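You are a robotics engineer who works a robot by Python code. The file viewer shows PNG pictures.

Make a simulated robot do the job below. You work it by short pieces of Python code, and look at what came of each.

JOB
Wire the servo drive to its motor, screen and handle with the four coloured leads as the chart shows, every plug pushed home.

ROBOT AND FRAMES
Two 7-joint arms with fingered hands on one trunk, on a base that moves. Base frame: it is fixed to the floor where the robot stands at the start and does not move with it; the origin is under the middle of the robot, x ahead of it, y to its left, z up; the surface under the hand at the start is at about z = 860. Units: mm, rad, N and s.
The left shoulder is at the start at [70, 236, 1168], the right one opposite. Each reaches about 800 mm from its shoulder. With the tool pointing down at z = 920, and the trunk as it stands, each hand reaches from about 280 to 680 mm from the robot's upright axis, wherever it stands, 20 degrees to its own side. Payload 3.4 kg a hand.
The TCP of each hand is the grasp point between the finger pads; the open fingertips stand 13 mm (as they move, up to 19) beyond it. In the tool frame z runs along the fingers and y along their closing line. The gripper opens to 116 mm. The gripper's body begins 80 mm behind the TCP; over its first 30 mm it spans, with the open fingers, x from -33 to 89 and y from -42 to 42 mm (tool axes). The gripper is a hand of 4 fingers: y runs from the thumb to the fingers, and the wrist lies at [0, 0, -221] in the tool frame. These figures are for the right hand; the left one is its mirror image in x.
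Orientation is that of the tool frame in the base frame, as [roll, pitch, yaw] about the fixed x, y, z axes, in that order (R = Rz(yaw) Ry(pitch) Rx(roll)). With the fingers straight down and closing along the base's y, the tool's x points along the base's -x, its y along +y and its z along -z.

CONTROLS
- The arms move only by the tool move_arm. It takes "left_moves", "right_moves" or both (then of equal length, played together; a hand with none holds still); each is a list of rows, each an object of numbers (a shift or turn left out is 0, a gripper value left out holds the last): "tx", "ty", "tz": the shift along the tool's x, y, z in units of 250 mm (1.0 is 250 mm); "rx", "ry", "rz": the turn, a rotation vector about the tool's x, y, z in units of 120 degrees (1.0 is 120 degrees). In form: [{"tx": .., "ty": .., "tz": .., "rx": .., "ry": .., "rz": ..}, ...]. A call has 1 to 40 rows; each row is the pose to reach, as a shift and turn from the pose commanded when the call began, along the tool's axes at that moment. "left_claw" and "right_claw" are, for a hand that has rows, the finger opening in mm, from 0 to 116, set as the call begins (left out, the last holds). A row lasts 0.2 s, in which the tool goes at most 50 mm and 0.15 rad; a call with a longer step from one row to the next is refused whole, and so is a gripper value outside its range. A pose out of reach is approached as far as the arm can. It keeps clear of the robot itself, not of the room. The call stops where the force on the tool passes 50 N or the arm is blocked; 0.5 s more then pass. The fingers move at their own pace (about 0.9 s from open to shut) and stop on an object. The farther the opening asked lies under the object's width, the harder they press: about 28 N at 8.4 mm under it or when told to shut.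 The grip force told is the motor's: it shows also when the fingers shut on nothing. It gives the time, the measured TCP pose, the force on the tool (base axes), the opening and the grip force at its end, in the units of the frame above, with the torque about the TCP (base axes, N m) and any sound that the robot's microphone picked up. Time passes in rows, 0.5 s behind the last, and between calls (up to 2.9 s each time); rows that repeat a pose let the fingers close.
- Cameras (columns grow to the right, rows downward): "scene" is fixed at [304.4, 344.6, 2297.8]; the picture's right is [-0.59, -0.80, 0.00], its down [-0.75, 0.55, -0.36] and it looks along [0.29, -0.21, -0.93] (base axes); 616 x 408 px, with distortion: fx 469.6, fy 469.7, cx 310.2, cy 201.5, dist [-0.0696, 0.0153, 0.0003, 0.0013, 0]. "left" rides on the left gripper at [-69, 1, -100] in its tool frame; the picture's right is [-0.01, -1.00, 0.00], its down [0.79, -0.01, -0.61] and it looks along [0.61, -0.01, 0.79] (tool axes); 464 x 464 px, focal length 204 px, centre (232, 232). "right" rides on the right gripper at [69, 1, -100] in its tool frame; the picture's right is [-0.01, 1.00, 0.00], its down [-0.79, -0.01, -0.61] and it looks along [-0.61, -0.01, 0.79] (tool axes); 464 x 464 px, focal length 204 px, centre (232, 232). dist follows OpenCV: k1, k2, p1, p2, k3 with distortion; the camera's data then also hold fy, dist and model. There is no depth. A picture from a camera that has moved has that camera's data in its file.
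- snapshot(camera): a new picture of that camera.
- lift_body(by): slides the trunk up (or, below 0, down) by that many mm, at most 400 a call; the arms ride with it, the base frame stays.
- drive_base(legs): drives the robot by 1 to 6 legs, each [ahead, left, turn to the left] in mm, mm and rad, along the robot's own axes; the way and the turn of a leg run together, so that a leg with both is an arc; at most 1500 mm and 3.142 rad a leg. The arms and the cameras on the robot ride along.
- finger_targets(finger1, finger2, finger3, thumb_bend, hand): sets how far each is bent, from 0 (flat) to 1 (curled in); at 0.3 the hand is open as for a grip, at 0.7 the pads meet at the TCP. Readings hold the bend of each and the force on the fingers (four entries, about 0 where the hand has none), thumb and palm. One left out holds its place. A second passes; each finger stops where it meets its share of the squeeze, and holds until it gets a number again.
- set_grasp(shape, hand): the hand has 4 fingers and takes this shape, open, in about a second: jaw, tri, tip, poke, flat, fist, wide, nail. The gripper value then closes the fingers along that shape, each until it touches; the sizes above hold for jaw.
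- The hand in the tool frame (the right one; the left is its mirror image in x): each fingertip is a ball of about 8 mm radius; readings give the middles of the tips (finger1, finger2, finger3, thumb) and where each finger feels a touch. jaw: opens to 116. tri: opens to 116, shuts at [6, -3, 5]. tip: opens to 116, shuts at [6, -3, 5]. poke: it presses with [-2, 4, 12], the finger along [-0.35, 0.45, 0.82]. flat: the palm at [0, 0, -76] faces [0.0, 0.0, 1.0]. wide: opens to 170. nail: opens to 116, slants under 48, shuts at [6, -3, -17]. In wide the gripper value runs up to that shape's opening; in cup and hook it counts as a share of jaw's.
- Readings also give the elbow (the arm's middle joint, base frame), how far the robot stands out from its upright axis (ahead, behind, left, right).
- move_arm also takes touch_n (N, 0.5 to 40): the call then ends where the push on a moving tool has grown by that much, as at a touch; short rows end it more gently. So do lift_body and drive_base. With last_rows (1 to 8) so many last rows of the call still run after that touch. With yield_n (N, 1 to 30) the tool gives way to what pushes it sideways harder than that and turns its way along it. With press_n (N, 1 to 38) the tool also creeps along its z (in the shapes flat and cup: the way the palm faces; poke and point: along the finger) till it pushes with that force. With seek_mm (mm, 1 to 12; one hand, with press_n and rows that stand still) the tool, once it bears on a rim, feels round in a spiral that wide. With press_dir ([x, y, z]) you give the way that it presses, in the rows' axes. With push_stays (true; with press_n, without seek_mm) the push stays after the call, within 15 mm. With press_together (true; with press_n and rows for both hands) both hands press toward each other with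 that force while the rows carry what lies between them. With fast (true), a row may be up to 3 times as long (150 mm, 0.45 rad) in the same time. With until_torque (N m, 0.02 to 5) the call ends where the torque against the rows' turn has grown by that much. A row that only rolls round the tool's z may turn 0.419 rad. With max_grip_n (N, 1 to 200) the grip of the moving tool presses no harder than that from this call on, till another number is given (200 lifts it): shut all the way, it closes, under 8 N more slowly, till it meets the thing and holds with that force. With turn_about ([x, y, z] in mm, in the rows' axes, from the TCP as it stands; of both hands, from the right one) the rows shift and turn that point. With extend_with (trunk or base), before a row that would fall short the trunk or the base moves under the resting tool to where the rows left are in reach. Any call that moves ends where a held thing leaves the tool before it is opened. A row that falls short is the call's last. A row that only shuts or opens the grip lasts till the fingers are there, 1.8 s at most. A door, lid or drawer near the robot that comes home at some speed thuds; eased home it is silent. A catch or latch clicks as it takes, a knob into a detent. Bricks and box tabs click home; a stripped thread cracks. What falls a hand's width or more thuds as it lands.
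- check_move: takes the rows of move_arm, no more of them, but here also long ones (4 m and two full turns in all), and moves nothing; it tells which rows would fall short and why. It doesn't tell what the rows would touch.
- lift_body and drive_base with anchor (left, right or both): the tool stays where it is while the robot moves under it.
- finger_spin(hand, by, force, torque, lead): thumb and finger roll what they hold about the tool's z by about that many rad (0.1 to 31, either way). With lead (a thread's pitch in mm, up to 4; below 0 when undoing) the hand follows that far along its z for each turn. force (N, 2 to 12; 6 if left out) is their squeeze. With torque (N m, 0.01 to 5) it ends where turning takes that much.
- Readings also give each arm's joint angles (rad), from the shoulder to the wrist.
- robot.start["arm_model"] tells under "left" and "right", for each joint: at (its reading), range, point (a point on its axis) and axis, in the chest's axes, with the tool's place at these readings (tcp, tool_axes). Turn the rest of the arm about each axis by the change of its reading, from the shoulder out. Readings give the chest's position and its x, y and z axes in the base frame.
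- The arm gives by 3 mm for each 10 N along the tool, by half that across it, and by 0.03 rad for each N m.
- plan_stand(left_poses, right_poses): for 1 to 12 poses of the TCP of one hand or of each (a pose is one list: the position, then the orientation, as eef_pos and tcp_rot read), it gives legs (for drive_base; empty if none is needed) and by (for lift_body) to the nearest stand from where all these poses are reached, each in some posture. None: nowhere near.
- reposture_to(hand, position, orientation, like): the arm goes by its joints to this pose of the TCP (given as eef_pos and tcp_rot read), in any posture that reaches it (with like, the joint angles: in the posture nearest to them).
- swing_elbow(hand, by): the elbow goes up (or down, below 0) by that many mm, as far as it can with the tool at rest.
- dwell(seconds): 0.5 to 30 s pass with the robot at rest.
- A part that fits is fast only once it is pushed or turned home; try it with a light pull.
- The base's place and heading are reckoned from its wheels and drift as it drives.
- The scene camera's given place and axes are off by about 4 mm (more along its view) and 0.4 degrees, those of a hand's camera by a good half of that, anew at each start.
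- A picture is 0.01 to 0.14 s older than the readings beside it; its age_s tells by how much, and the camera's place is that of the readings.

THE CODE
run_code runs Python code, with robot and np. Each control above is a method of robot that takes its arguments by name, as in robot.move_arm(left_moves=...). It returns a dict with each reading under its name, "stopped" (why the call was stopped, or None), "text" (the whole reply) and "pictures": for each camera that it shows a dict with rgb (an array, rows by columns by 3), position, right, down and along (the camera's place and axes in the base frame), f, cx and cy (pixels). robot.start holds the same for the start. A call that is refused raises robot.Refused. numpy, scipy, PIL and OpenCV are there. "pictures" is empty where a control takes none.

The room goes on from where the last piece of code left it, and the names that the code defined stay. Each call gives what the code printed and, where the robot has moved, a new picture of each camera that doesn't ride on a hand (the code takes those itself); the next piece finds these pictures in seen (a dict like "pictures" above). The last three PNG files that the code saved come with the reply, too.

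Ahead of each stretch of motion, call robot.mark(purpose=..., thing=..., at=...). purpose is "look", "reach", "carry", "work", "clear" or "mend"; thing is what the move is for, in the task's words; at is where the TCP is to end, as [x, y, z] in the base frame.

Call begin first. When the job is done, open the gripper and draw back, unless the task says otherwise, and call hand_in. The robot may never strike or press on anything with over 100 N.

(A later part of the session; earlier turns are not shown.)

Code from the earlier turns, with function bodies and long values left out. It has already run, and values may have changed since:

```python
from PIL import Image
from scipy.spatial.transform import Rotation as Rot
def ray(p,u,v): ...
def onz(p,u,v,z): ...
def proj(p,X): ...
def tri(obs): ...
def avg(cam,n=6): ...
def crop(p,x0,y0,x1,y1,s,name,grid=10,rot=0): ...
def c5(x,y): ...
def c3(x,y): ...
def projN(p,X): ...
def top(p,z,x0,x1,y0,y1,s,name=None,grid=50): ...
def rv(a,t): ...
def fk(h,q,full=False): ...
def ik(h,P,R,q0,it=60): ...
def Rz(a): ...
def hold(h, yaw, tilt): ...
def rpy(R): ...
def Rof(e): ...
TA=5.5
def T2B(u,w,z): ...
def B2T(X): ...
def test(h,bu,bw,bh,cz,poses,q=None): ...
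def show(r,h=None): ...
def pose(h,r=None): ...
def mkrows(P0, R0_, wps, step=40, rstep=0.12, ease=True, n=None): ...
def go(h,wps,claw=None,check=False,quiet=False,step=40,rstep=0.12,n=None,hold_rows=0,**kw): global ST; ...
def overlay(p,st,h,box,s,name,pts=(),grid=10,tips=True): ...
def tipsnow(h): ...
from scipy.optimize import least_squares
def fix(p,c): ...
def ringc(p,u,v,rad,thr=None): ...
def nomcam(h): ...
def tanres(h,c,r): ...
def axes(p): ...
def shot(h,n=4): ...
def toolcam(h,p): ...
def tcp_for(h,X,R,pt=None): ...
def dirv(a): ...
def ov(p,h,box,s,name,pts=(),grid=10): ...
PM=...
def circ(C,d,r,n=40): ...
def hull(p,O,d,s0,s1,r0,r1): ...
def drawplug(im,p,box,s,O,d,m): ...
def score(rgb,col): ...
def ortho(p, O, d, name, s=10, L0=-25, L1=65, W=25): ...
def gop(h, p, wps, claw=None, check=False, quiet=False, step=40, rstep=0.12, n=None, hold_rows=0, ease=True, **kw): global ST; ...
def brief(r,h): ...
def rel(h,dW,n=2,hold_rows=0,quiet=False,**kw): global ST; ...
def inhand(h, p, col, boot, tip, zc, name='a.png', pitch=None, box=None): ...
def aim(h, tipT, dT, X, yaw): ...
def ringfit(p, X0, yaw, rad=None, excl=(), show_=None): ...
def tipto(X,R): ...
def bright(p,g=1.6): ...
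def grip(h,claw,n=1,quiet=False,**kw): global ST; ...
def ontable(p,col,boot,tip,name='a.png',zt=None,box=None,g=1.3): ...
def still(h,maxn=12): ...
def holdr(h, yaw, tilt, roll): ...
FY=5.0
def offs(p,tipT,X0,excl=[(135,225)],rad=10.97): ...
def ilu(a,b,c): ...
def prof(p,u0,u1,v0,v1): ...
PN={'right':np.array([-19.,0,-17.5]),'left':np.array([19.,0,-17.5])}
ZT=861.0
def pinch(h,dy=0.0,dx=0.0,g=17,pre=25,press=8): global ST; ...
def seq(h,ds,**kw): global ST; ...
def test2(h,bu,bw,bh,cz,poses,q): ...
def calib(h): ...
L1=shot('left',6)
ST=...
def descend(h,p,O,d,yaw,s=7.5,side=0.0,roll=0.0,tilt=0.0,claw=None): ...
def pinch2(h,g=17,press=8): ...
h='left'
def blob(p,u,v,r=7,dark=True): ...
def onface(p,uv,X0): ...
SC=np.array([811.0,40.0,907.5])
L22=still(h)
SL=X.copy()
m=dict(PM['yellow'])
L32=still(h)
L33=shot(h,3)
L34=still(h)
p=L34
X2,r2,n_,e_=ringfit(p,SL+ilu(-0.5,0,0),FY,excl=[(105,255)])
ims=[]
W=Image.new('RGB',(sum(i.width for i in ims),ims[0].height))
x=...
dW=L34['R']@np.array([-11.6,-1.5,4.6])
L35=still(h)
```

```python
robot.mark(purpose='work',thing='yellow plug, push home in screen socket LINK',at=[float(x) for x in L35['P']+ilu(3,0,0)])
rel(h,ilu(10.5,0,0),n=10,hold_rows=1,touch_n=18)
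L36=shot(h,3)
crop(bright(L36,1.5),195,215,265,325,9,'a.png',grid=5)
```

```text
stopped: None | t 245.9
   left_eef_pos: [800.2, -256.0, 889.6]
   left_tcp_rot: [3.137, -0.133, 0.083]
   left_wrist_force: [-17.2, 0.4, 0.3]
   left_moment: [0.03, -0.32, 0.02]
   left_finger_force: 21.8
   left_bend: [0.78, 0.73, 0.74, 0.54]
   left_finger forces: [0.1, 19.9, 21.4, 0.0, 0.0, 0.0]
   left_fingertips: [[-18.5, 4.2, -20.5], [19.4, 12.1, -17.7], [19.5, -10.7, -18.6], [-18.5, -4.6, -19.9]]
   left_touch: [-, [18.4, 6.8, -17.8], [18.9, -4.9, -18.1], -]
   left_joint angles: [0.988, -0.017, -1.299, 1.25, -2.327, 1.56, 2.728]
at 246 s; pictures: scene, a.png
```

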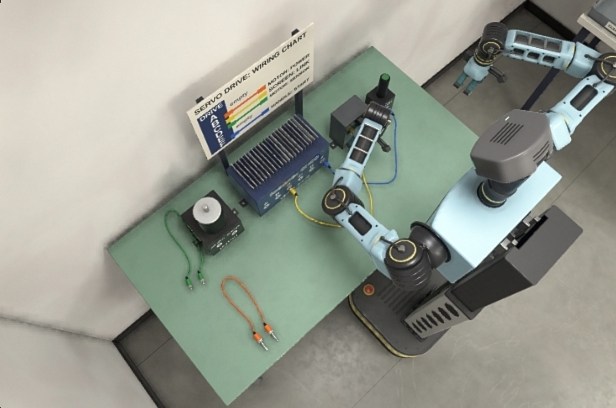

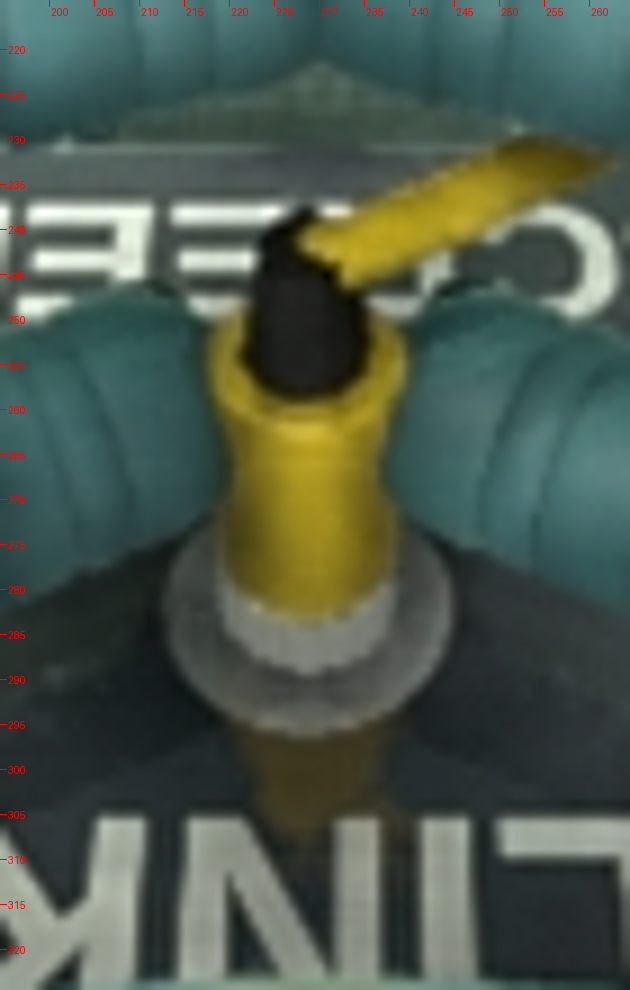

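```python
print(ST['text'][-400:])
def depthfit(p,X0,m,bnd,rad=10.6,excl=[(100,260)],pit=0,col=None):
    # gap between collar and ring, from the image row of the body/collar boundary at the plug's top
    X,r_,n_,e_=ringfit(p,X0,FY,rad=rad,excl=excl)
    gs=np.arange(-3,8,.05); rows=[proj(p,X-dirv(FY)*(m['Lc']+g)+[0,0,m['r']])[1] for g in gs]
    g=gs[np.argmin(abs(np.array(rows)-bnd))]; print('ring',X,n_,e_,'gap',round(g,2)); return X,g
def bndrow(p,u,v0,v1,ch):
    g=p['rgb'].astype(float)[v0:v1,int(u)-2:int(u)+3].mean(1); s=ch(g); k=np.nonzero((s[:-1]>s[0]/2)&(s[1:]<=s[0]/2))[0][0]
    return v0+k+(s[k]-s[0]/2)/(s[k]-s[k+1])
yel=lambda g:(g[:,0]-g[:,2])/(g[:,0]+1)
for nm,p,X0,v0 in (('C',L22,SC,272),('L34',L34,SL,261),('L35',L35,SL,280),('L36',L36,SL,278)):
    u={'C':231,'L34':231,'L35':228,'L36':229}[nm]; b=bndrow(p,u,v0,v0+12,yel); print(nm,b); depthfit(p,X0,m,b)
```

```text
2, -0.67, 2.213, -1.417, 1.497, 1.984]
right_elbow: [431.8, -729.9, 1298.7]
left joints allow a turn about the tool's z of: [5.76, -0.524]
trunk travel left (down, up): [-761.0, 179.0]
robot x, y, heading: [325.7, -233.0, 0.094]
stands out: [496.0, 263.0, 292.0, 577.0]
chest position: [324.0, -231.4, 1254.3]
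chest axes: [[0.9956, 0.0941, 0.0014], [-0.0941, 0.9956, 0.0014], [-0.0013, -0.0015, 1.0]]
C 276.2960713266701
ring [810.1   40.25 908.22] 39 0.07 gap 2.3
L34 266.35104062860387
ring [ 837.22 -253.62  910.03] 39 0.06 gap 4.45
L35 284.54786442300906
ring [ 837.77 -252.28  909.52] 33 0.07 gap 4.1
L36 283.26226965785213
ring [ 836.   -252.06  908.59] 19 0.09 gap 1.8
at 246 s; pictures: none, as the robot has not moved
```

```python
rel(h,ilu(4,0,0),n=4,hold_rows=2,touch_n=8,max_grip_n=30)
L37=shot(h,4)
b=bndrow(L37,229,277,289,yel); print(b); depthfit(L37,SL,m,b)
crop(bright(L37,1.5),195,215,265,325,9,'a.png',grid=5)
```

```text
stopped: None | t 247.3
   left_eef_pos: [800.9, -255.4, 889.8]
   left_tcp_rot: [3.135, -0.134, 0.084]
   left_wrist_force: [-22.8, 0.5, 1.1]
   left_mean force: [-23.7, 0.61, 0.4]
   left_moment: [0.0, -0.47, 0.03]
   left_finger_force: 28.2
   left_bend: [0.78, 0.73, 0.74, 0.54]
   left_finger forces: [0.1, 25.1, 27.4, 0.0, 0.1, 0.0]
   left_fingertips: [[-18.5, 4.2, -20.5], [19.4, 12.1, -17.7], [19.3, -10.5, -18.2], [-18.9, -5.5, -21.1]]
   left_touch: [-, [18.8, 7.5, -18.5], [19.2, -6.6, -17.7], -]
   left_joint angles: [0.991, -0.024, -1.299, 1.234, -2.327, 1.555, 2.721]
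281.658293661783
ring [ 835.08 -253.53  908.76] 26 0.08 gap 1.05
at 247 s; pictures: scene, a.png
```

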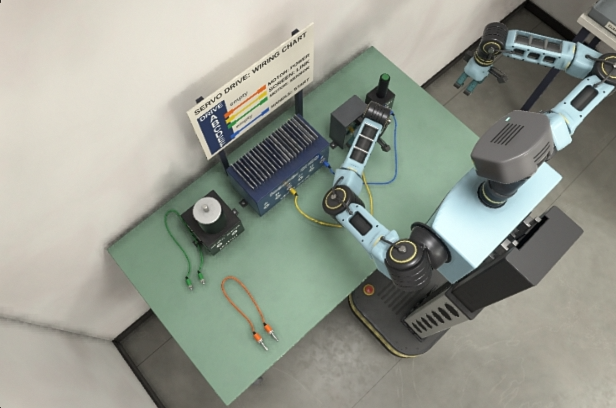

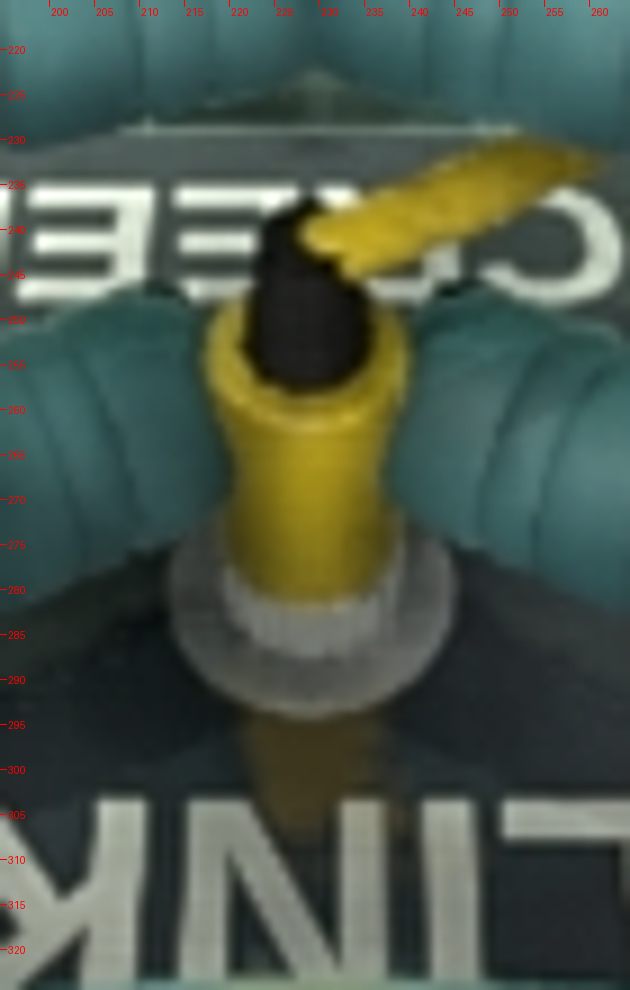

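```python
seq(h,[ilu(a,0,0) for a in (-3,-6,-9,-11,-12,-12,-12)])
L38=shot(h,4)
b=bndrow(L38,229,277,290,yel); print(b); depthfit(L38,SL,m,b)
crop(bright(L38,1.5),195,215,265,325,9,'a.png',grid=5)
```

```text
stopped: None | t 248.8
   left_eef_pos: [800.8, -255.6, 888.7]
   left_tcp_rot: [3.135, -0.127, 0.087]
   left_wrist_force: [0.3, -0.4, 1.7]
   left_mean force: [-0.51, -0.24, 1.8]
   left_moment: [0.01, 0.02, -0.02]
   left_finger_force: 28.3
   left_bend: [0.78, 0.73, 0.74, 0.54]
   left_finger forces: [0.0, 26.1, 25.7, 0.0, 0.0, 0.0]
   left_fingertips: [[-18.5, 4.2, -20.5], [19.4, 12.1, -17.7], [19.3, -10.5, -18.2], [-18.9, -5.5, -21.1]]
   left_touch: [-, [19.3, 6.8, -17.8], [19.6, -6.1, -18.6], -]
   left_joint angles: [0.986, -0.012, -1.299, 1.269, -2.327, 1.571, 2.738]
283.14965774805916
ring [ 835.29 -252.57  909.86] 15 0.06 gap 1.3
at 249 s; pictures: scene, a.png
```

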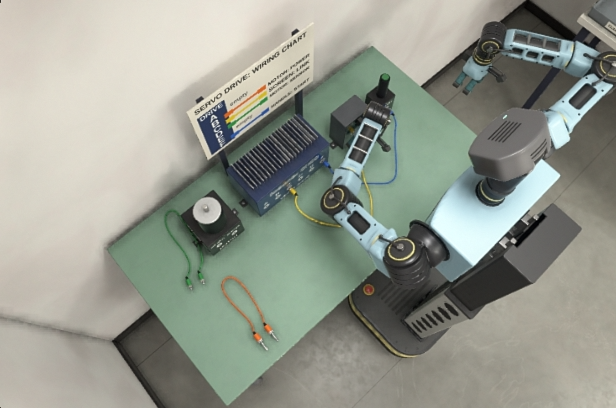

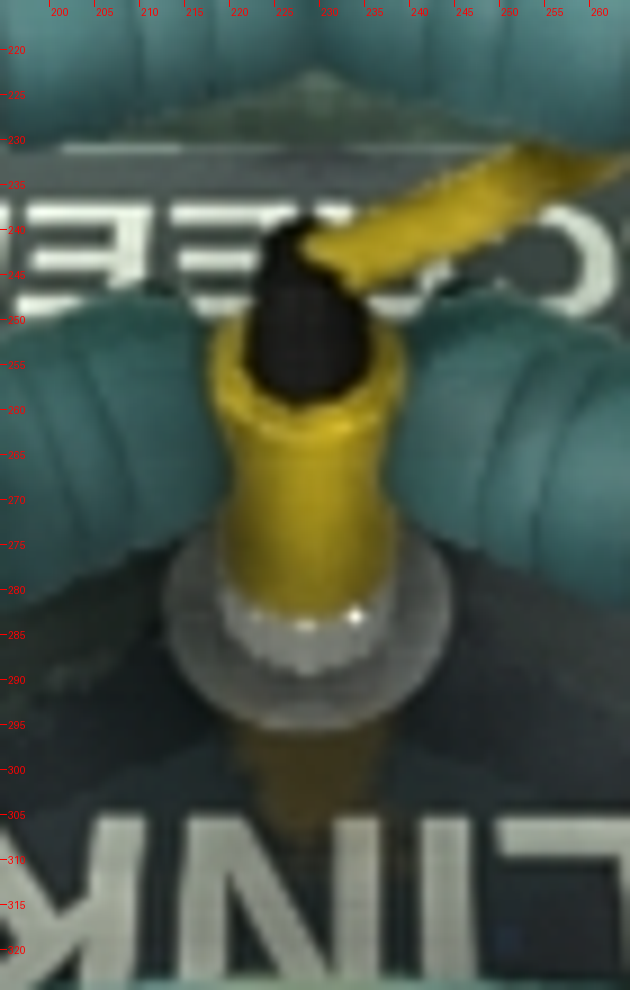

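```python
seq(h,[ilu(a,0,0) for a in (-1,-1.8,-1.8,-1.8)])
L39=shot(h,3)
b=bndrow(L39,229,277,290,yel); print(b); depthfit(L39,SL,m,b)
robot.mark(purpose='clear',thing='yellow plug in screen socket LINK',at=[float(x) for x in L39['P']])
grip(h,30,max_grip_n=200)
L40=still(h); L40=shot(h,6)
b=bndrow(L40,229,277,290,yel); print(b); depthfit(L40,SL,m,b)
crop(bright(L40,1.7),200,225,262,310,11,'a.png',grid=5)
```

```text
stopped: None | t 249.7
   left_eef_pos: [800.3, -255.5, 888.2]
   left_tcp_rot: [3.139, -0.123, 0.085]
   left_wrist_force: [5.6, 0.1, 2.0]
   left_mean force: [4.7, -0.38, 2.04]
   left_moment: [0.0, 0.09, 0.01]
   left_finger_force: 27.9
   left_bend: [0.78, 0.73, 0.74, 0.54]
   left_finger forces: [0.1, 26.0, 25.4, 0.1, 0.1, 0.1]
   left_fingertips: [[-18.5, 4.2, -20.5], [19.4, 12.1, -17.7], [19.3, -10.5, -18.2], [-18.9, -5.5, -21.1]]
   left_touch: [-, [18.9, 7.3, -18.0], [19.0, -6.0, -18.7], -]
   left_joint angles: [0.984, -0.01, -1.299, 1.274, -2.327, 1.573, 2.742]
284.0798627885548
ring [ 836.32 -252.44  909.44] 25 0.07 gap 2.05
stopped: None | t 251.8
   left_eef_pos: [799.5, -256.4, 888.3]
   left_tcp_rot: [3.138, -0.124, 0.085]
   left_wrist_force: [0.0, -0.3, 0.2]
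   left_mean force: [0.97, -0.34, 0.09]
   left_moment: [0.02, 0.0, 0.02]
   left_finger_force: 0.0
   left_bend: [0.64, 0.63, 0.63, 0.48]
   left_finger forces: [0.1, 0.0, 0.0, 0.0, 0.1, 0.0]
   left_fingertips: [[-18.2, 23.4, -16.6], [19.4, 23.2, -17.9], [18.4, -22.9, -17.1], [-18.1, -22.7, -16.5]]
   left_joint angles: [0.984, -0.01, -1.299, 1.272, -2.327, 1.573, 2.74]
   opening 30.0
still after 1 1.9200935
284.33666275676757
ring [ 836.73 -251.46  908.98] 30 0.08 gap 1.95
at 252 s; pictures: scene, a.png
```

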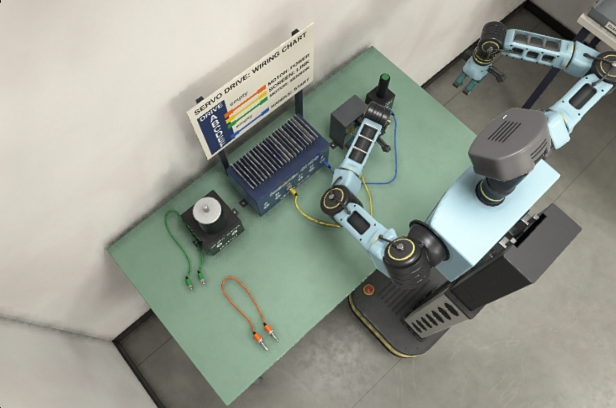

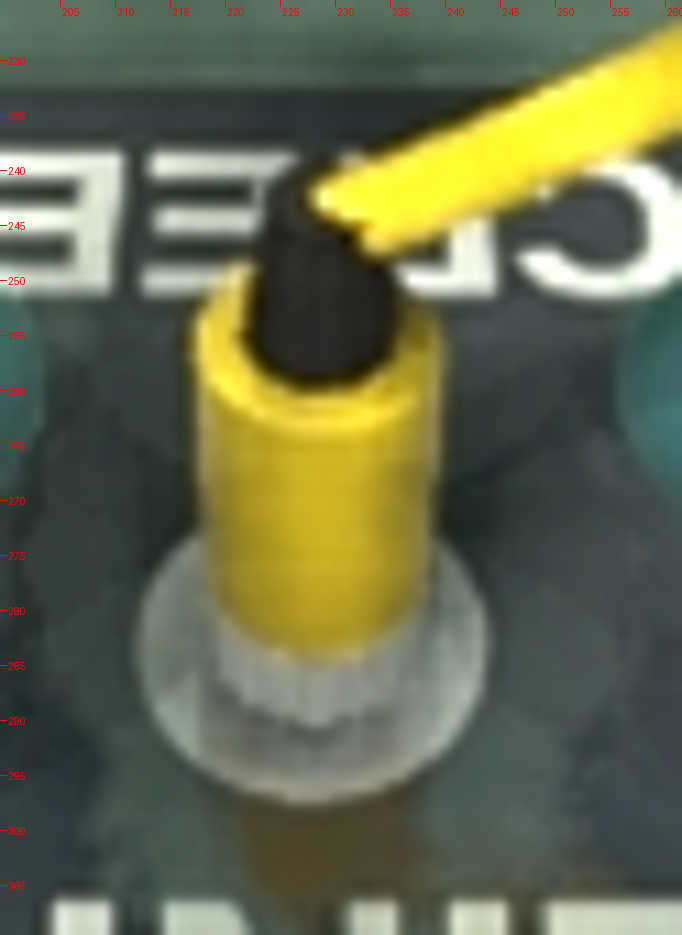

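```python
def edge(p,u,v0,v1,ch,rising):
    g=p['rgb'].astype(float)[v0:v1,int(u)-1:int(u)+2].mean(1); s=ch(g); mid=(s[:2].mean()+s[-2:].mean())/2
    k=np.nonzero((s[:-1]<mid)&(s[1:]>=mid) if rising else (s[:-1]>mid)&(s[1:]<=mid))[0][0]
    return v0+k+(mid-s[k])/(s[k+1]-s[k])
def fit2(p,X0,m,b1,b2,rad=10.6,piv=5):
    X,r_,n_,e_=ringfit(p,X0,FY,rad=rad,excl=[(100,260)])
    def f(x):
        g,pit=x; dd=dirv(FY)*np.cos(pit)+np.array([0,0,np.sin(pit)]); up=np.cross(dd,dirv(FY+90)); Pv=X+dirv(FY)*piv
        A=Pv-dd*(piv+g+m['Lc'])+up*m['r']; B=Pv-dd*(piv+g+m['Lc']+m['L'])+up*m['rb']
        return [proj(p,A)[1]-b1,proj(p,B)[1]-b2]
    s=least_squares(f,[1,0]); return round(s.x[0],2),round(np.degrees(s.x[1]),1),n_
for nm,p,X0,u,v1,v2 in (('C',L22,SC,231,272,243),('L34',L34,SL,232,261,234),('L35',L35,SL,228,280,256),('L36',L36,SL,228,278,255),('L37',L37,SL,228,277,254),('L38',L38,SL,228,278,255),('L39',L39,SL,228,279,256),('L40',L40,SL,228,279,256)):
    b1=bndrow(p,u,v1,v1+12,yel); b2=edge(p,u,v2,v2+8,lambda g:g[:,0],True); print(nm,round(b1,2),round(b2,2),fit2(p,X0,m,b1,b2))
```

```text
C 276.3 247.4 (np.float64(1.07), np.float64(3.8), 39)
L34 266.4 238.82 (np.float64(2.46), np.float64(4.5), 39)
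L35 284.55 260.21 (np.float64(2.51), np.float64(3.2), 33)
L36 283.23 259.46 (np.float64(1.23), np.float64(1.3), 19)
L37 281.64 258.51 (np.float64(1.57), np.float64(-1.1), 26)
L38 283.15 259.84 (np.float64(1.7), np.float64(-0.9), 15)
L39 284.1 259.8 (np.float64(1.09), np.float64(2.0), 25)
L40 284.35 260.27 (np.float64(0.95), np.float64(2.2), 30)
at 252 s; pictures: none, as the robot has not moved
```

```python
top(bright(L1,1.2),ZT+5,400,1050,100,620,2,'a.png',grid=50)
s=avg('scene',8); top(s,ZT+5,400,1050,100,620,2,'b.png',grid=50)
print(L1['P'],rpy(L1['R']))
print(robot.start['arm_model']['left'])
```

```text
[ 678.26   86.98 1289.16] [ 3.14  0.   -3.04]
{'at': [-0.11764, 2.31082, 0.58137, 1.81322, -0.75398, 1.70449, -0.99711], 'range': [[-1.15192, 2.96706], [-0.40143, 2.56563], [-2.56563, 2.56563], [0.03491, 2.51327], [-2.86234, 2.86234], [-2.00713, 2.00713], [-3.00197, 3.00197]], 'point': [[66.9, 168.3, 0.4], [66.9, 235.2, 0.4], [73.3, 295.7, 55.5], [113.2, 426.4, 192.6], [202.3, 392.2, 226.7], [374.1, 281.4, 254.9], [374.3, 281.5, 199.9]], 'axis': [[0.0, -1.0, -0.0008], [0.9934, 0.0001, -0.1147], [-0.0773, -0.7379, -0.6704], [0.4748, 0.564, -0.6756], [-0.8325, 0.5369, -0.1368], [0.5416, 0.8406, 0.0035], [-0.0048, -0.0011, 1.0]], 'slides': [False, False, False, False, False, False, False], 'tcp': [375.1, 281.7, 33.5], 'tool_axes': [[-1.0, -0.0014, -0.0048], [-0.0014, 1.0, 0.001], [0.0048, 0.0011, -1.0]]}
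at 252 s; pictures: a.png, b.png
```

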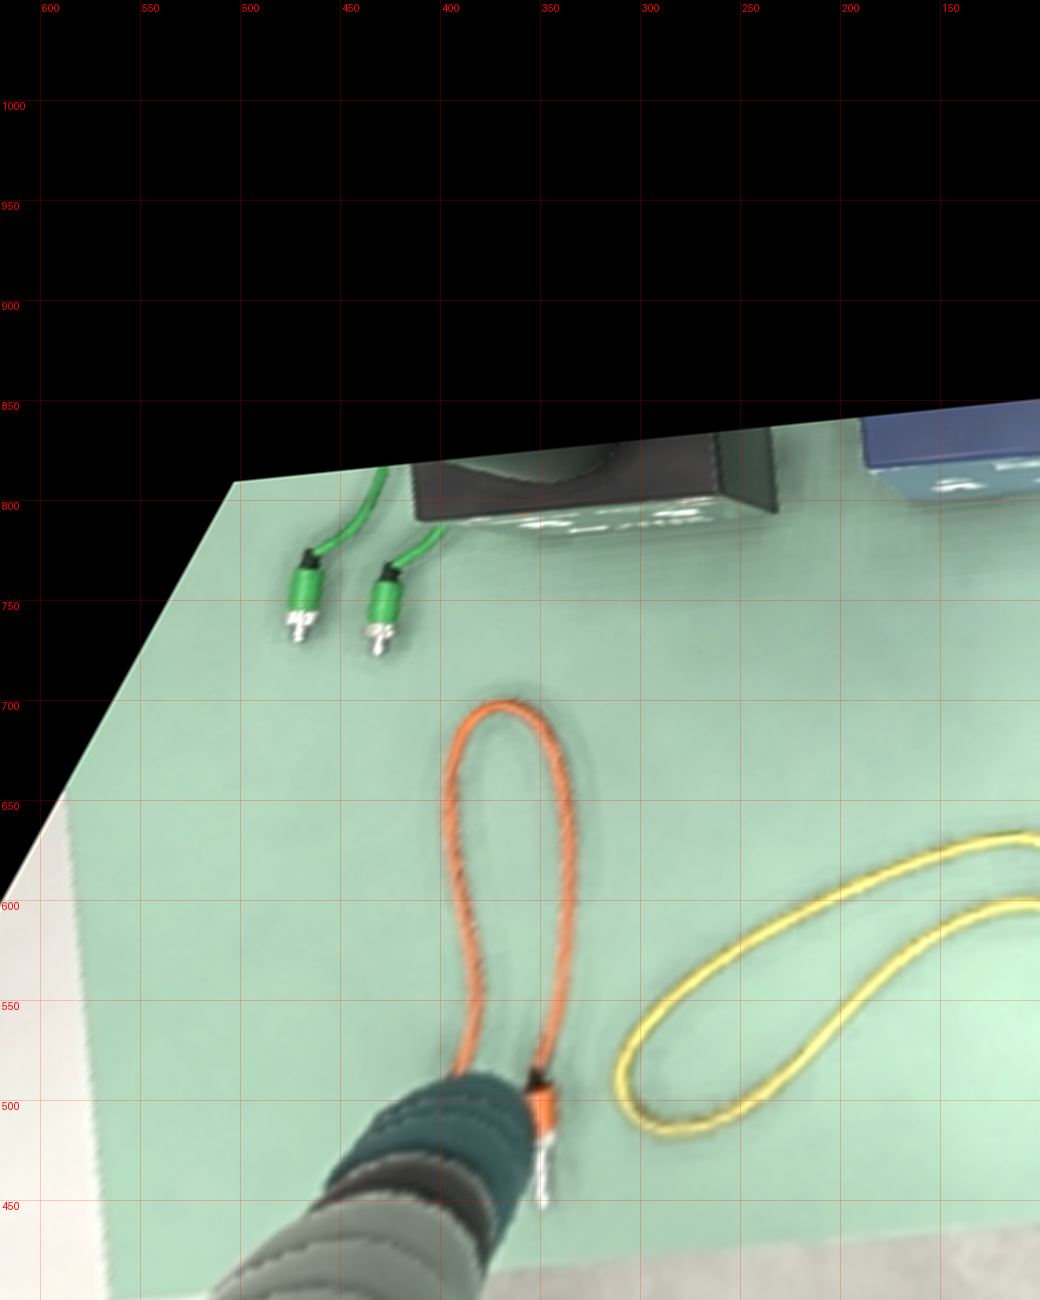

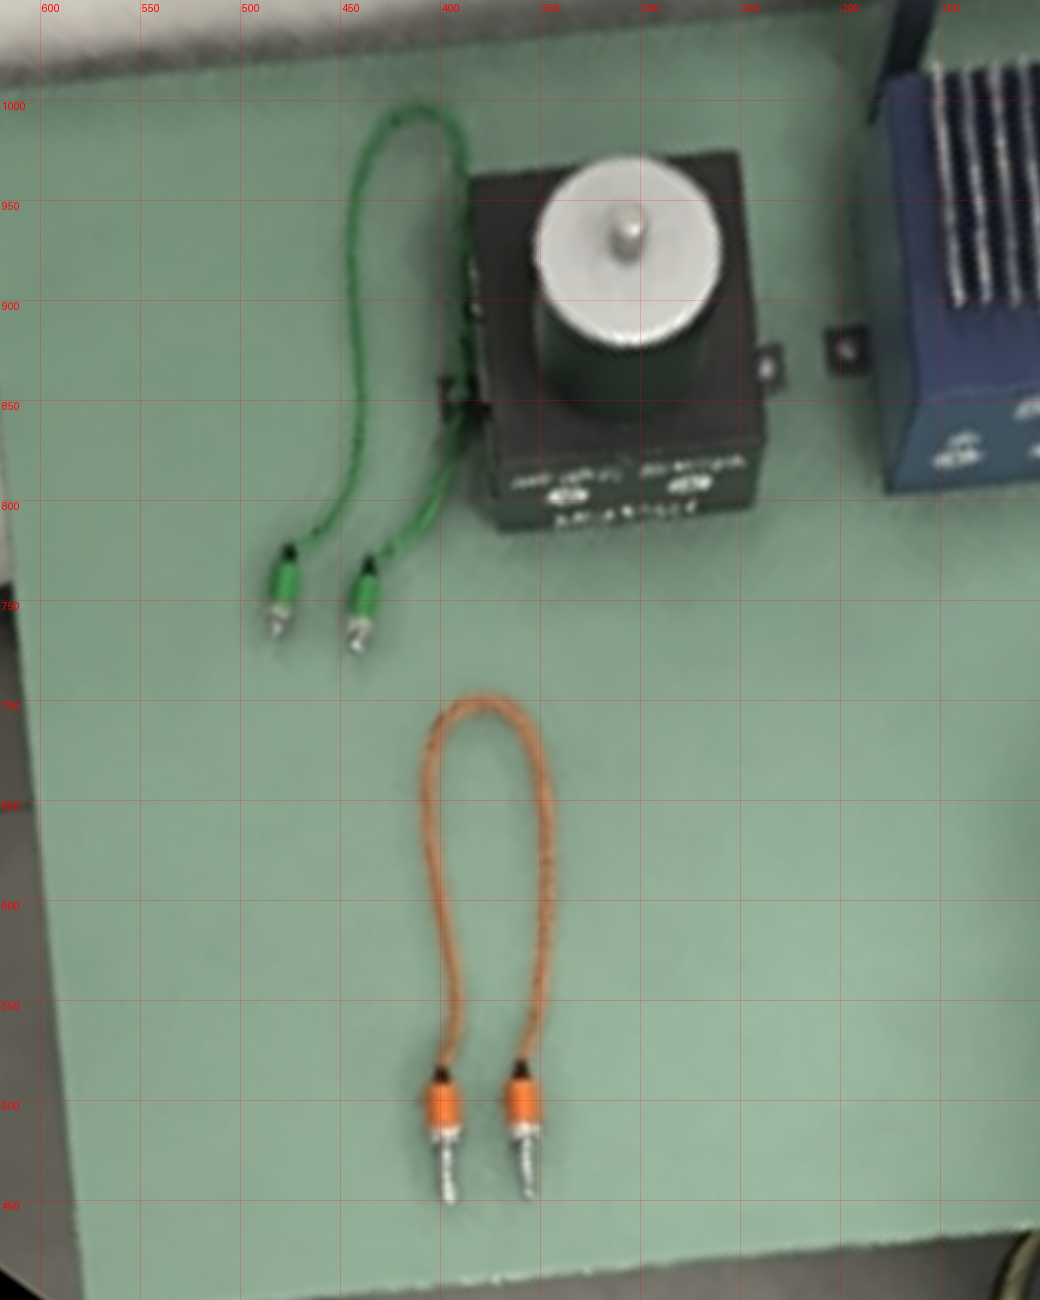

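```python
def tp(x,y,z,yaw,tilt=0,roll=0):
    R=holdr(h,yaw,tilt,roll); return (tcp_for(h,[x,y,z],R,PN[h]),R)
def longrows(p,wps):
    rows=[]
    for P,R in wps:
        t=p['R'].T@(P-p['P'])/250; rr=Rot.from_matrix(p['R'].T@R).as_rotvec()/np.radians(120)
        rows.append(dict(tx=float(t[0]),ty=float(t[1]),tz=float(t[2]),rx=float(rr[0]),ry=float(rr[1]),rz=float(rr[2])))
    return rows
for nm,w in (('POWER',246),('SENSOR',186),('B',9),('D',-88)): print(nm,T2B(810,w,908.5))
W=[tp(770,-230,950,0),tp(680,-50,960,-40),tp(650,200,960,-100),tp(680,400,930,-160),tp(715,432,900,-187),tp(755,427,870,-187),tp(690,420,910,-170),tp(670,330,920,-90),tp(700,260,915,-10),tp(765,262,908,5),
   tp(690,330,940,-90),tp(700,440,930,-160),tp(760,467,870,-189),tp(670,400,930,-150),tp(650,200,940,-70),tp(740,-10,915,5),tp(795,-10,908,5)]
r=robot.check_move(left_moves=longrows(L40,W)); print(r['text'].split('time_s')[0])
W=[tp(680,-50,960,-40),tp(560,200,950,-100),tp(500,350,900,-175),tp(497,348,870,-175),tp(560,330,920,-90),tp(700,315,915,5),tp(760,320,908,5),tp(600,350,940,-90),tp(497,388,870,-175),tp(580,300,930,-90),tp(700,80,915,5),tp(785,86,908,5)]
r=robot.check_move(left_moves=longrows(L40,W)); print(r['text'].split('time_s')[0])
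q=np.array(ST['left_joint angles'])
poses=[(n,*B2T([x,y,z]),yaw-TA) for n,x,y,z,yaw in [('a',680,-50,960,-40),('b',650,200,960,-100),('c',680,400,930,-160),('g1',755,427,870,-187),('g2',760,467,870,-189),('m',670,330,920,-90),('SENS',765,262,908,5),('POW',760,320,908,5),('D',795,-10,908,5),('m',560,200,950,-100),('o1',497,348,870,-175),('o2',497,388,870,-175)]]
print('present'); test2(h,302,-263,0,1254,poses,q)
print('new'); test2(h,290,-20,0,1254,poses,q)
```

```text
POWER [782.69 322.5  908.5 ]
SENSOR [788.44 262.78 908.5 ]
B [805.41  86.59 908.5 ]
D [814.71  -9.96 908.5 ]
left hand would fall short: row 5, 6, 7, 13, 14 (row 5: joint 5, 7 at its end (1 is at the shoulder); short by 7.0 mm and 0.838 rad; another posture of the arm reaches the last pose; with extend_with the robot looks for a place from which the rows are in reach)
left fingertips at the last pose, as now bent (base frame): [[759.0, -38.0, 908.0], [797.0, -34.0, 909.0], [793.0, 11.0, 908.0], [755.0, 8.0, 908.0]]
every row is in reach
left fingertips at the last pose, as now bent (base frame): [[749.0, 58.0, 908.0], [787.0, 62.0, 910.0], [783.0, 107.0, 909.0], [745.0, 104.0, 909.0]]
present
  a [ 1.32  0.95 -1.62  2.21 -1.84  1.45  2.05] 0.0 [ 545.  178. 1208.]
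  b [ 0.96  1.59 -1.25  1.98 -1.68  1.3   0.14] 0.0 [ 393.  246. 1249.]
  c [ 1.06  1.3  -1.3   1.03 -1.57  1.31 -1.6 ] 0.0 [ 460.  228. 1212.]
  g1 [ 1.1   0.9  -1.32  0.45 -1.59  1.24 -2.27] 34.5 [ 544.  169. 1174.]
  g2 [ 1.08  0.93 -1.27  0.45 -1.63  1.25 -2.34] 67.0 [ 537.  175. 1175.]
  m [ 0.84  1.47 -1.19  1.43 -1.59  1.23 -0.14] 0.0 [ 416.  242. 1227.]
  SENS [ 1.05  1.21 -1.34  1.42 -1.71  1.29  1.77] 0.0 [ 477.  219. 1200.]
  POW [ 1.08  1.22 -1.37  1.23 -1.64  1.27  1.57] 0.0 [ 478.  219. 1203.]
  D [ 1.19  0.75 -1.52  1.67 -1.87  1.39  2.5 ] 0.0 [ 574.  138. 1175.]
  m [ 0.7   1.92 -1.22  2.24 -1.66  1.03  0.13] 0.0 [ 333.  238. 1313.]
  o1 [ 0.36  1.86 -1.26  1.76 -1.37  0.68 -1.73] 0.0 [ 359.  242. 1307.]
  o2 [ 0.31  1.82 -1.21  1.58 -1.22  0.71 -1.92] 0.0 [ 366.  244. 1297.]
new
  a [ 1.47  0.03 -1.76  1.58 -1.67  1.38  2.35] 0.0 [ 630.  196. 1223.]
  b [ 1.38  0.95 -1.67  2.12 -1.8   1.41  0.92] 0.0 [ 534.  422. 1218.]
  c [ 1.17  1.23 -1.46  1.75 -1.75  1.33 -0.78] 0.0 [ 467.  464. 1211.]
  g1 [ 1.15  0.91 -1.51  1.22 -1.72  1.23 -1.46] 0.0 [ 532.  413. 1179.]
  g2 [ 1.16  0.9  -1.5   1.07 -1.68  1.23 -1.64] 0.0 [ 535.  411. 1179.]
  m [ 1.1   1.22 -1.45  1.94 -1.84  1.33  0.65] 0.0 [ 467.  462. 1203.]
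  SENS [ 1.19  0.81 -1.52  1.64 -1.85  1.37  2.42] 0.0 [ 553.  393. 1179.]
  POW [ 1.18  0.94 -1.5   1.64 -1.82  1.34  2.28] 0.0 [ 529.  419. 1187.]
  D [ 1.27 -0.07 -1.63  1.02 -1.8   1.39  2.68] 0.0 [ 616.  169. 1174.]
  m [ 1.21  1.13 -1.63  2.45 -1.97  1.45  1.08] 0.0 [ 490.  450. 1202.]
  o1 [ 0.54  1.59 -1.3   2.36 -2.15  1.05 -0.65] 0.0 [ 375.  489. 1239.]
  o2 [ 0.32  1.69 -1.1   2.29 -2.05  0.94 -0.78] 0.0 [ 367.  490. 1265.]
at 252 s; pictures: scene
```

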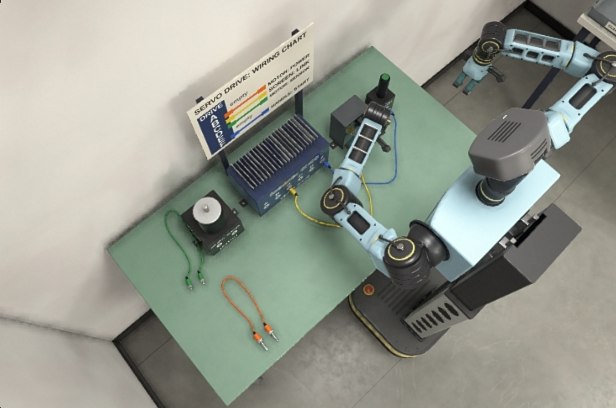

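```python
crop(bright(L40,1.2),0,0,464,464,2,'a.png',grid=20)
```

```text
at 252 s; pictures: a.png
```

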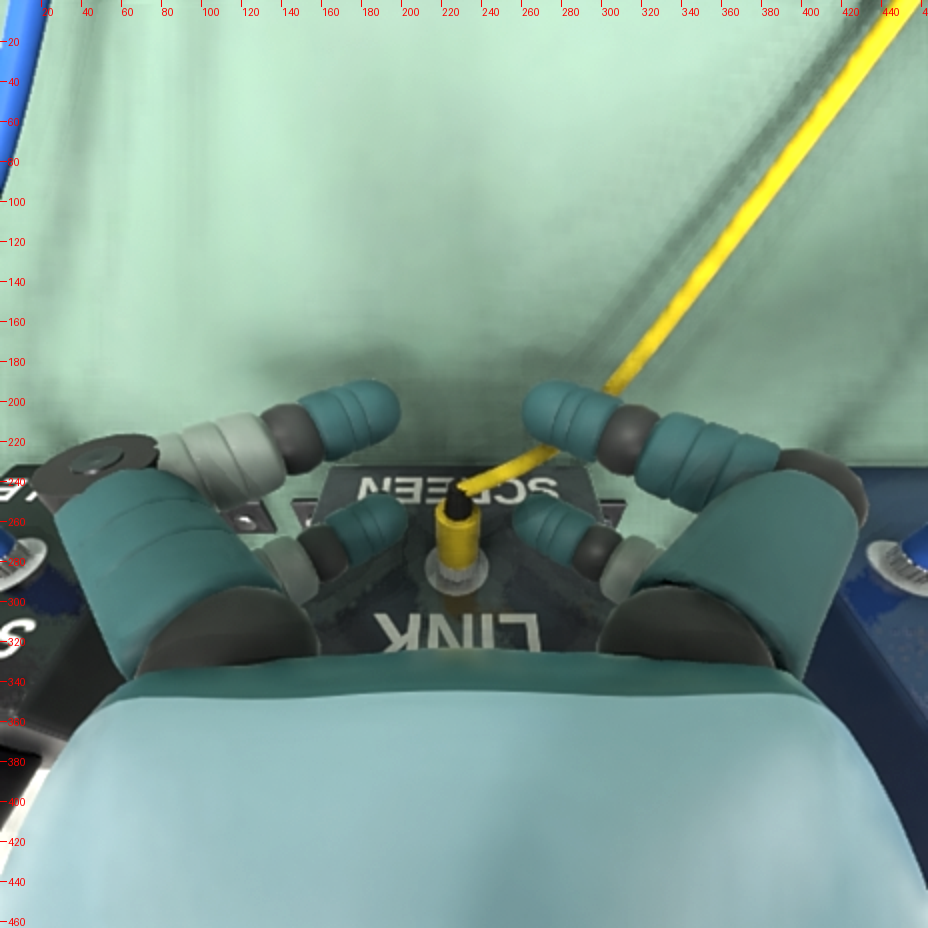

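```python
P0,R0=L40['P'],L40['R']
W=[(P0+ilu(-5,0,28),R0),tp(765,-215,965,0,3),tp(720,-100,965,-30),tp(700,10,960,-70)]
r=gop(h,L40,W,check=True,step=32)
if 'every row' in r['text']:
    robot.mark(purpose='clear',thing='yellow plug in screen socket LINK',at=[float(x) for x in W[-1][0]])
    gop(h,L40,W,step=32,claw=24)
    L41=still(h)
    crop(bright(L41,1.2),0,0,464,464,2,'a.png',grid=20)
    robot.mark(purpose='reach',thing='green lead, first plug',at=[774.,425.,853.])
    ST=robot.drive_base(legs=[[-10,240,0]]); print(ST['stopped'],ST['robot x, y, heading'],ST['left_eef_pos'],ST['right_eef_pos'],ST['chest position'])
    L42=still(h)
    crop(bright(L42,1.2),0,0,464,464,2,'b.png',grid=20)
```

```text
16 every row is in reach
stopped: None | t 255.4
   left_eef_pos: [692.8, 26.7, 942.1]
   left_tcp_rot: [-3.138, 0.003, -1.224]
   left_wrist_force: [-0.2, 0.2, 0.7]
   left_moment: [-0.03, 0.0, 0.0]
   left_finger_force: 0.0
   left_bend: [0.67, 0.66, 0.67, 0.48]
   left_finger forces: [0.0, 0.0, 0.0, 0.0, 0.0, 0.0]
   left_fingertips: [[-18.7, 19.6, -16.9], [18.9, 19.9, -18.2], [18.9, -19.8, -16.4], [-18.9, -20.1, -17.3]]
   left_joint angles: [0.935, 1.066, -1.173, 2.133, -1.915, 1.583, 1.253]
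still after 1 9.730652
None [293.4, 14.7, 0.099] [660.7, 274.0, 942.4] [671.8, -339.6, 1061.0] [295.7, 13.9, 1254.3]
still after 1 2.5963745
at 257 s; pictures: scene, a.png, b.png
```

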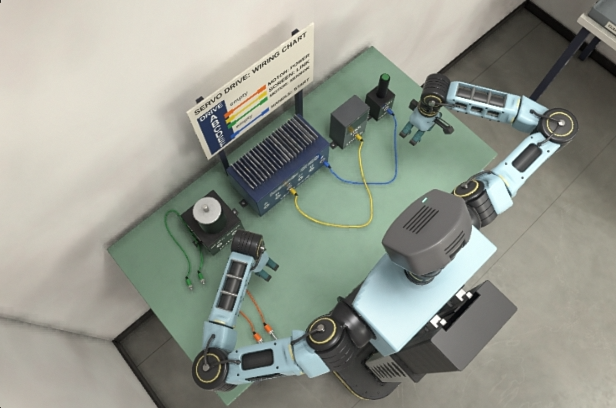

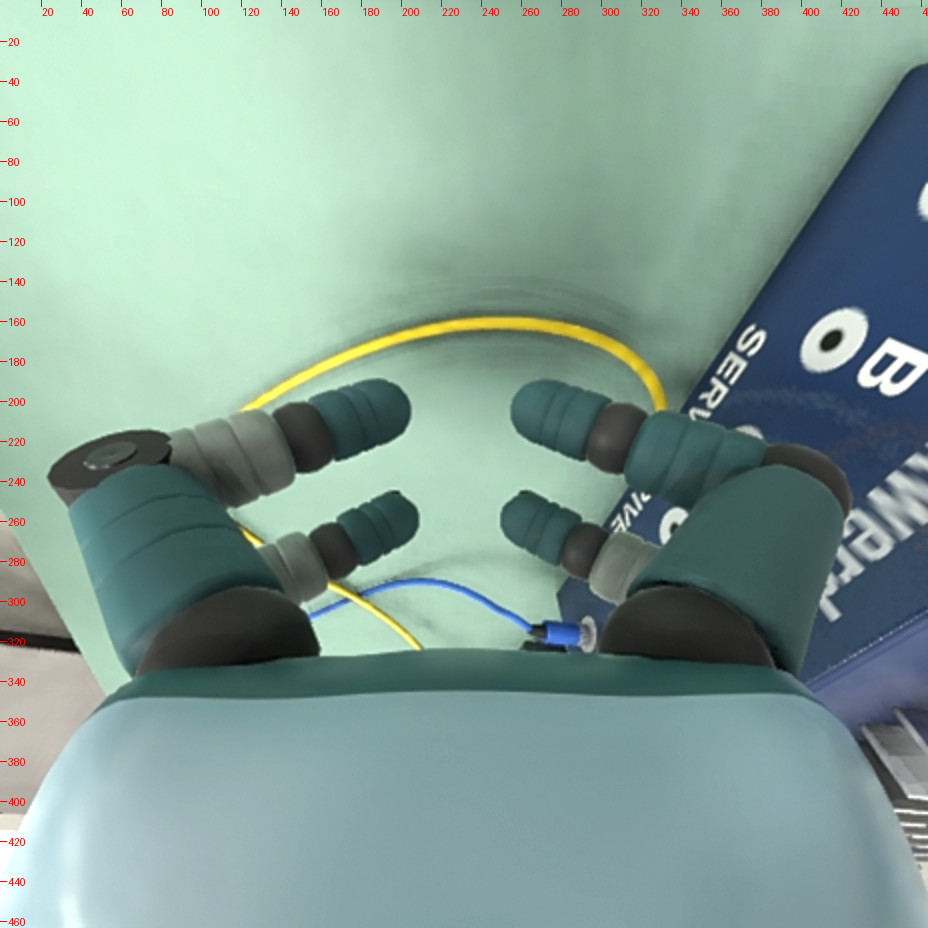

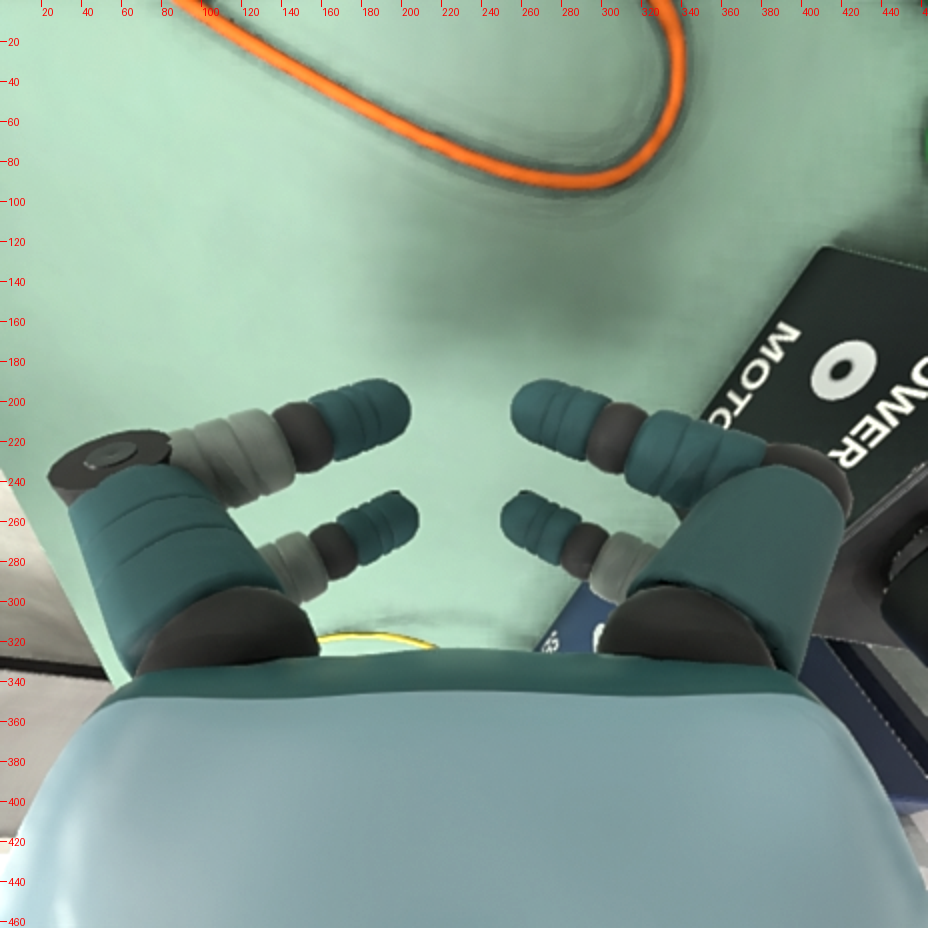

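```python
print('corner',onz(L42,411,122,860.5),'edge',onz(L42,350,207,860.5),onz(L42,462,133,860.5))
uv=blob(L42,420.5,185,r=8); print(uv,onz(L42,*uv,908.5)); uv=blob(L41,415,169,r=9); print('B',onz(L41,*uv,908.5))
print('loop',onz(L42,325,78,863),onz(L1,*proj(L1,np.array([699,367,863.])),863))
W=[tp(680,340,950,-115),tp(695,410,925,-160),tp(715,436,905,-184)]
r=gop(h,L42,W,check=True,step=30,rstep=0.125)
```

```text
corner [785.28 361.39 860.5 ] edge [792.36 279.15 860.5 ] [832.75 370.16 860.5 ]
(np.float64(420.09537760215045), np.float64(184.60480139731067)) [787.58 326.98 908.5 ]
B [807.4   87.41 908.5 ]
loop [701.07 360.67 863.  ] [699. 367. 863.]
18 every row is in reach
at 257 s; pictures: scene
```

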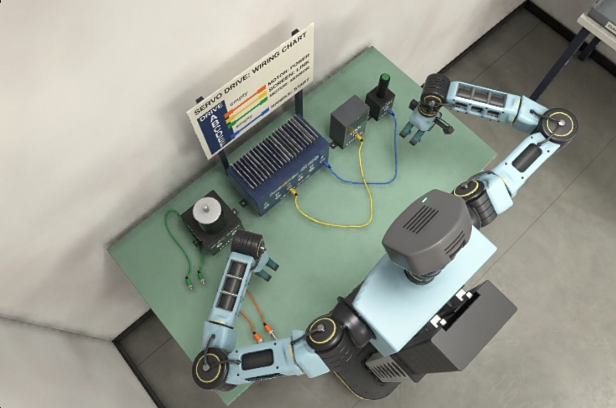

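```python
robot.mark(purpose='reach',thing='green lead, first plug',at=[float(x) for x in W[-1][0]])
gop(h,L42,W,step=30,rstep=0.125,hold_rows=1)
L43=still(h)
crop(bright(L43,1.2),0,0,464,464,2,'a.png',grid=20)
top(bright(L43,1.3),ZT+6,680,880,320,520,5,'b.png',grid=20)
```

```text
stopped: None | t 261.8
   left_eef_pos: [734.6, 435.0, 885.4]
   left_tcp_rot: [-3.141, 0.002, 3.072]
   left_wrist_force: [0.4, 0.1, -0.8]
   left_moment: [-0.01, 0.0, 0.0]
   left_finger_force: 0.0
   left_bend: [0.66, 0.66, 0.67, 0.48]
   left_finger forces: [0.1, 0.1, 0.0, 0.0, 0.1, 0.0]
   left_fingertips: [[-18.7, 19.6, -16.9], [18.8, 19.8, -16.3], [18.9, -19.8, -16.4], [-18.9, -20.1, -17.3]]
   left_joint angles: [0.962, 1.108, -1.222, 1.545, -1.831, 1.36, -1.321]
still after 1 7.2338104
at 262 s; pictures: scene, a.png, b.png
```

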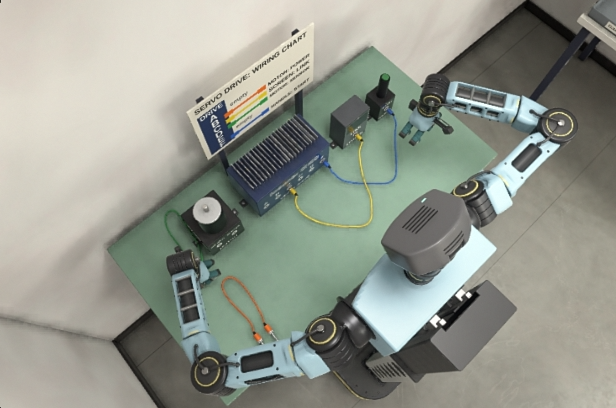

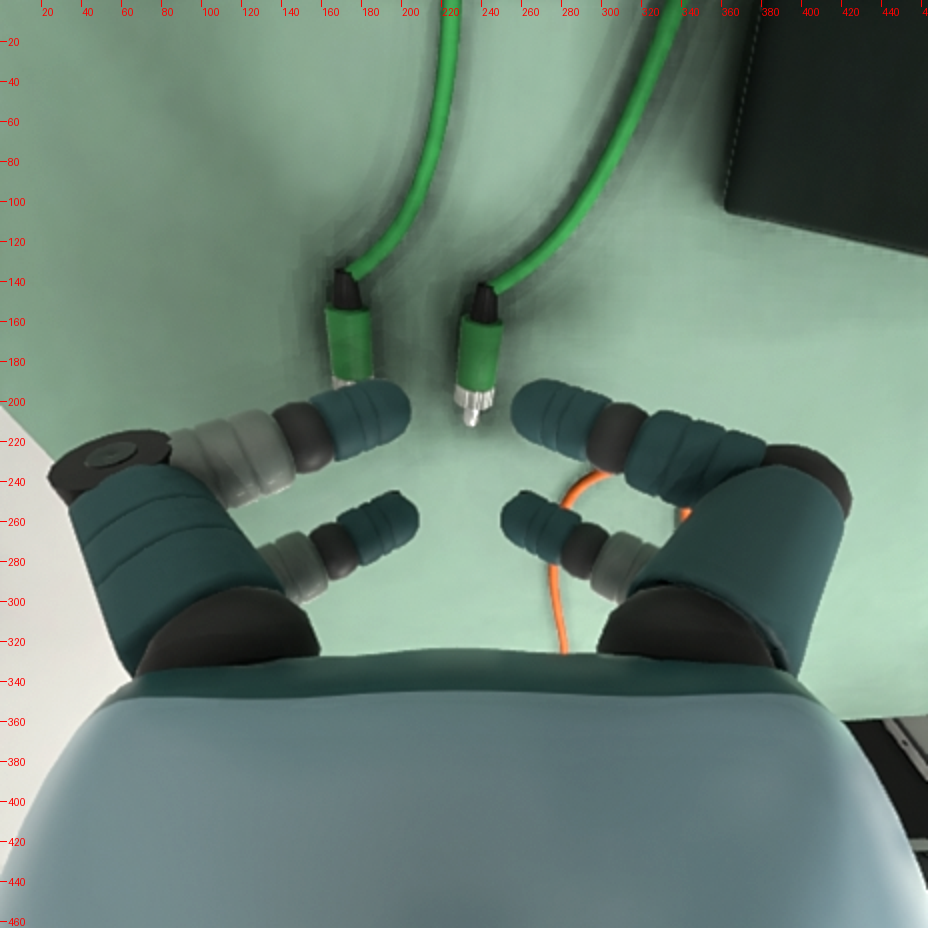

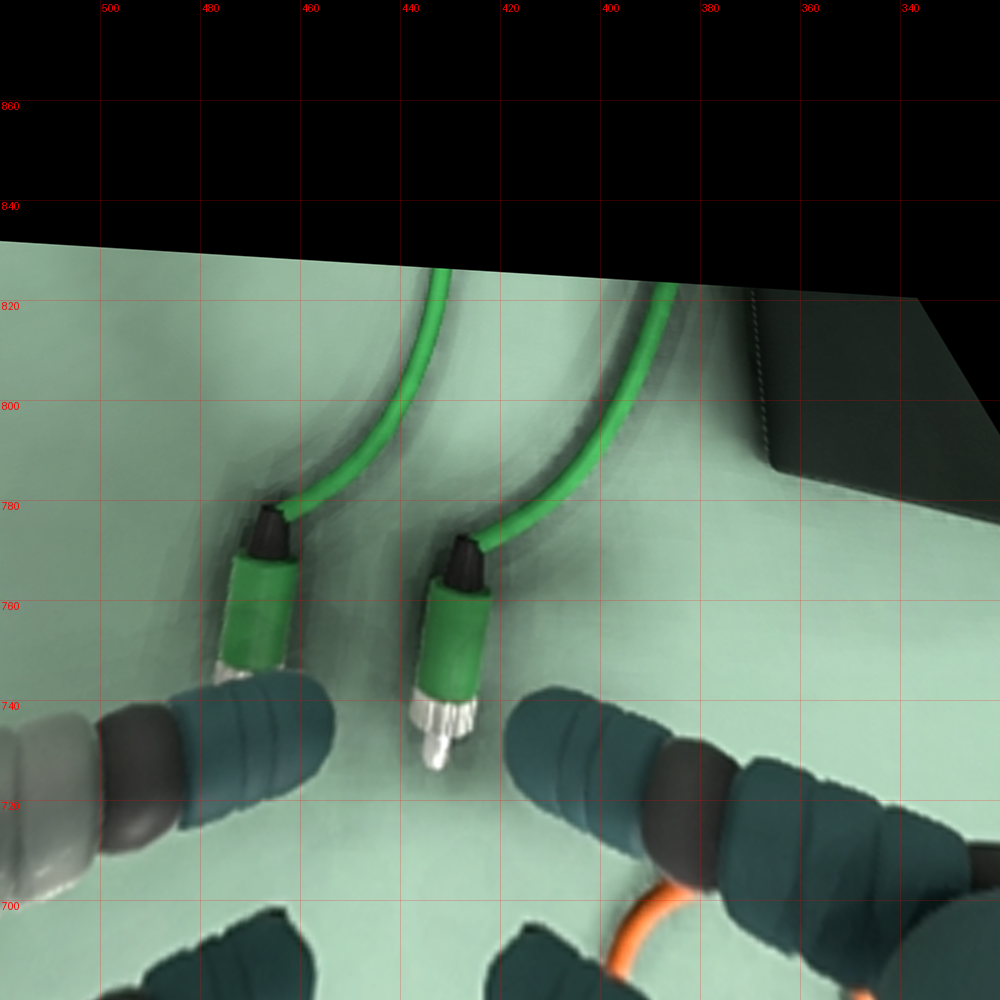

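```python
PM['green']={'Lb':9.6,'rb':3.8,'L':21.0,'r':6.3,'Lc':6.2,'Lp':8.8,'rp':2.5}
O,d,yaw=ontable(L43,'green',(242.6,142),(235.2,211.5),g=1.8)
print(onz(L43,362,104,860.5))
```

```text
rear [762.97 427.84 867.3 ] yaw 171.8 len 45.5 model 45.60000000000001
[785.92 362.11 860.5 ]
at 262 s; pictures: a.png
```

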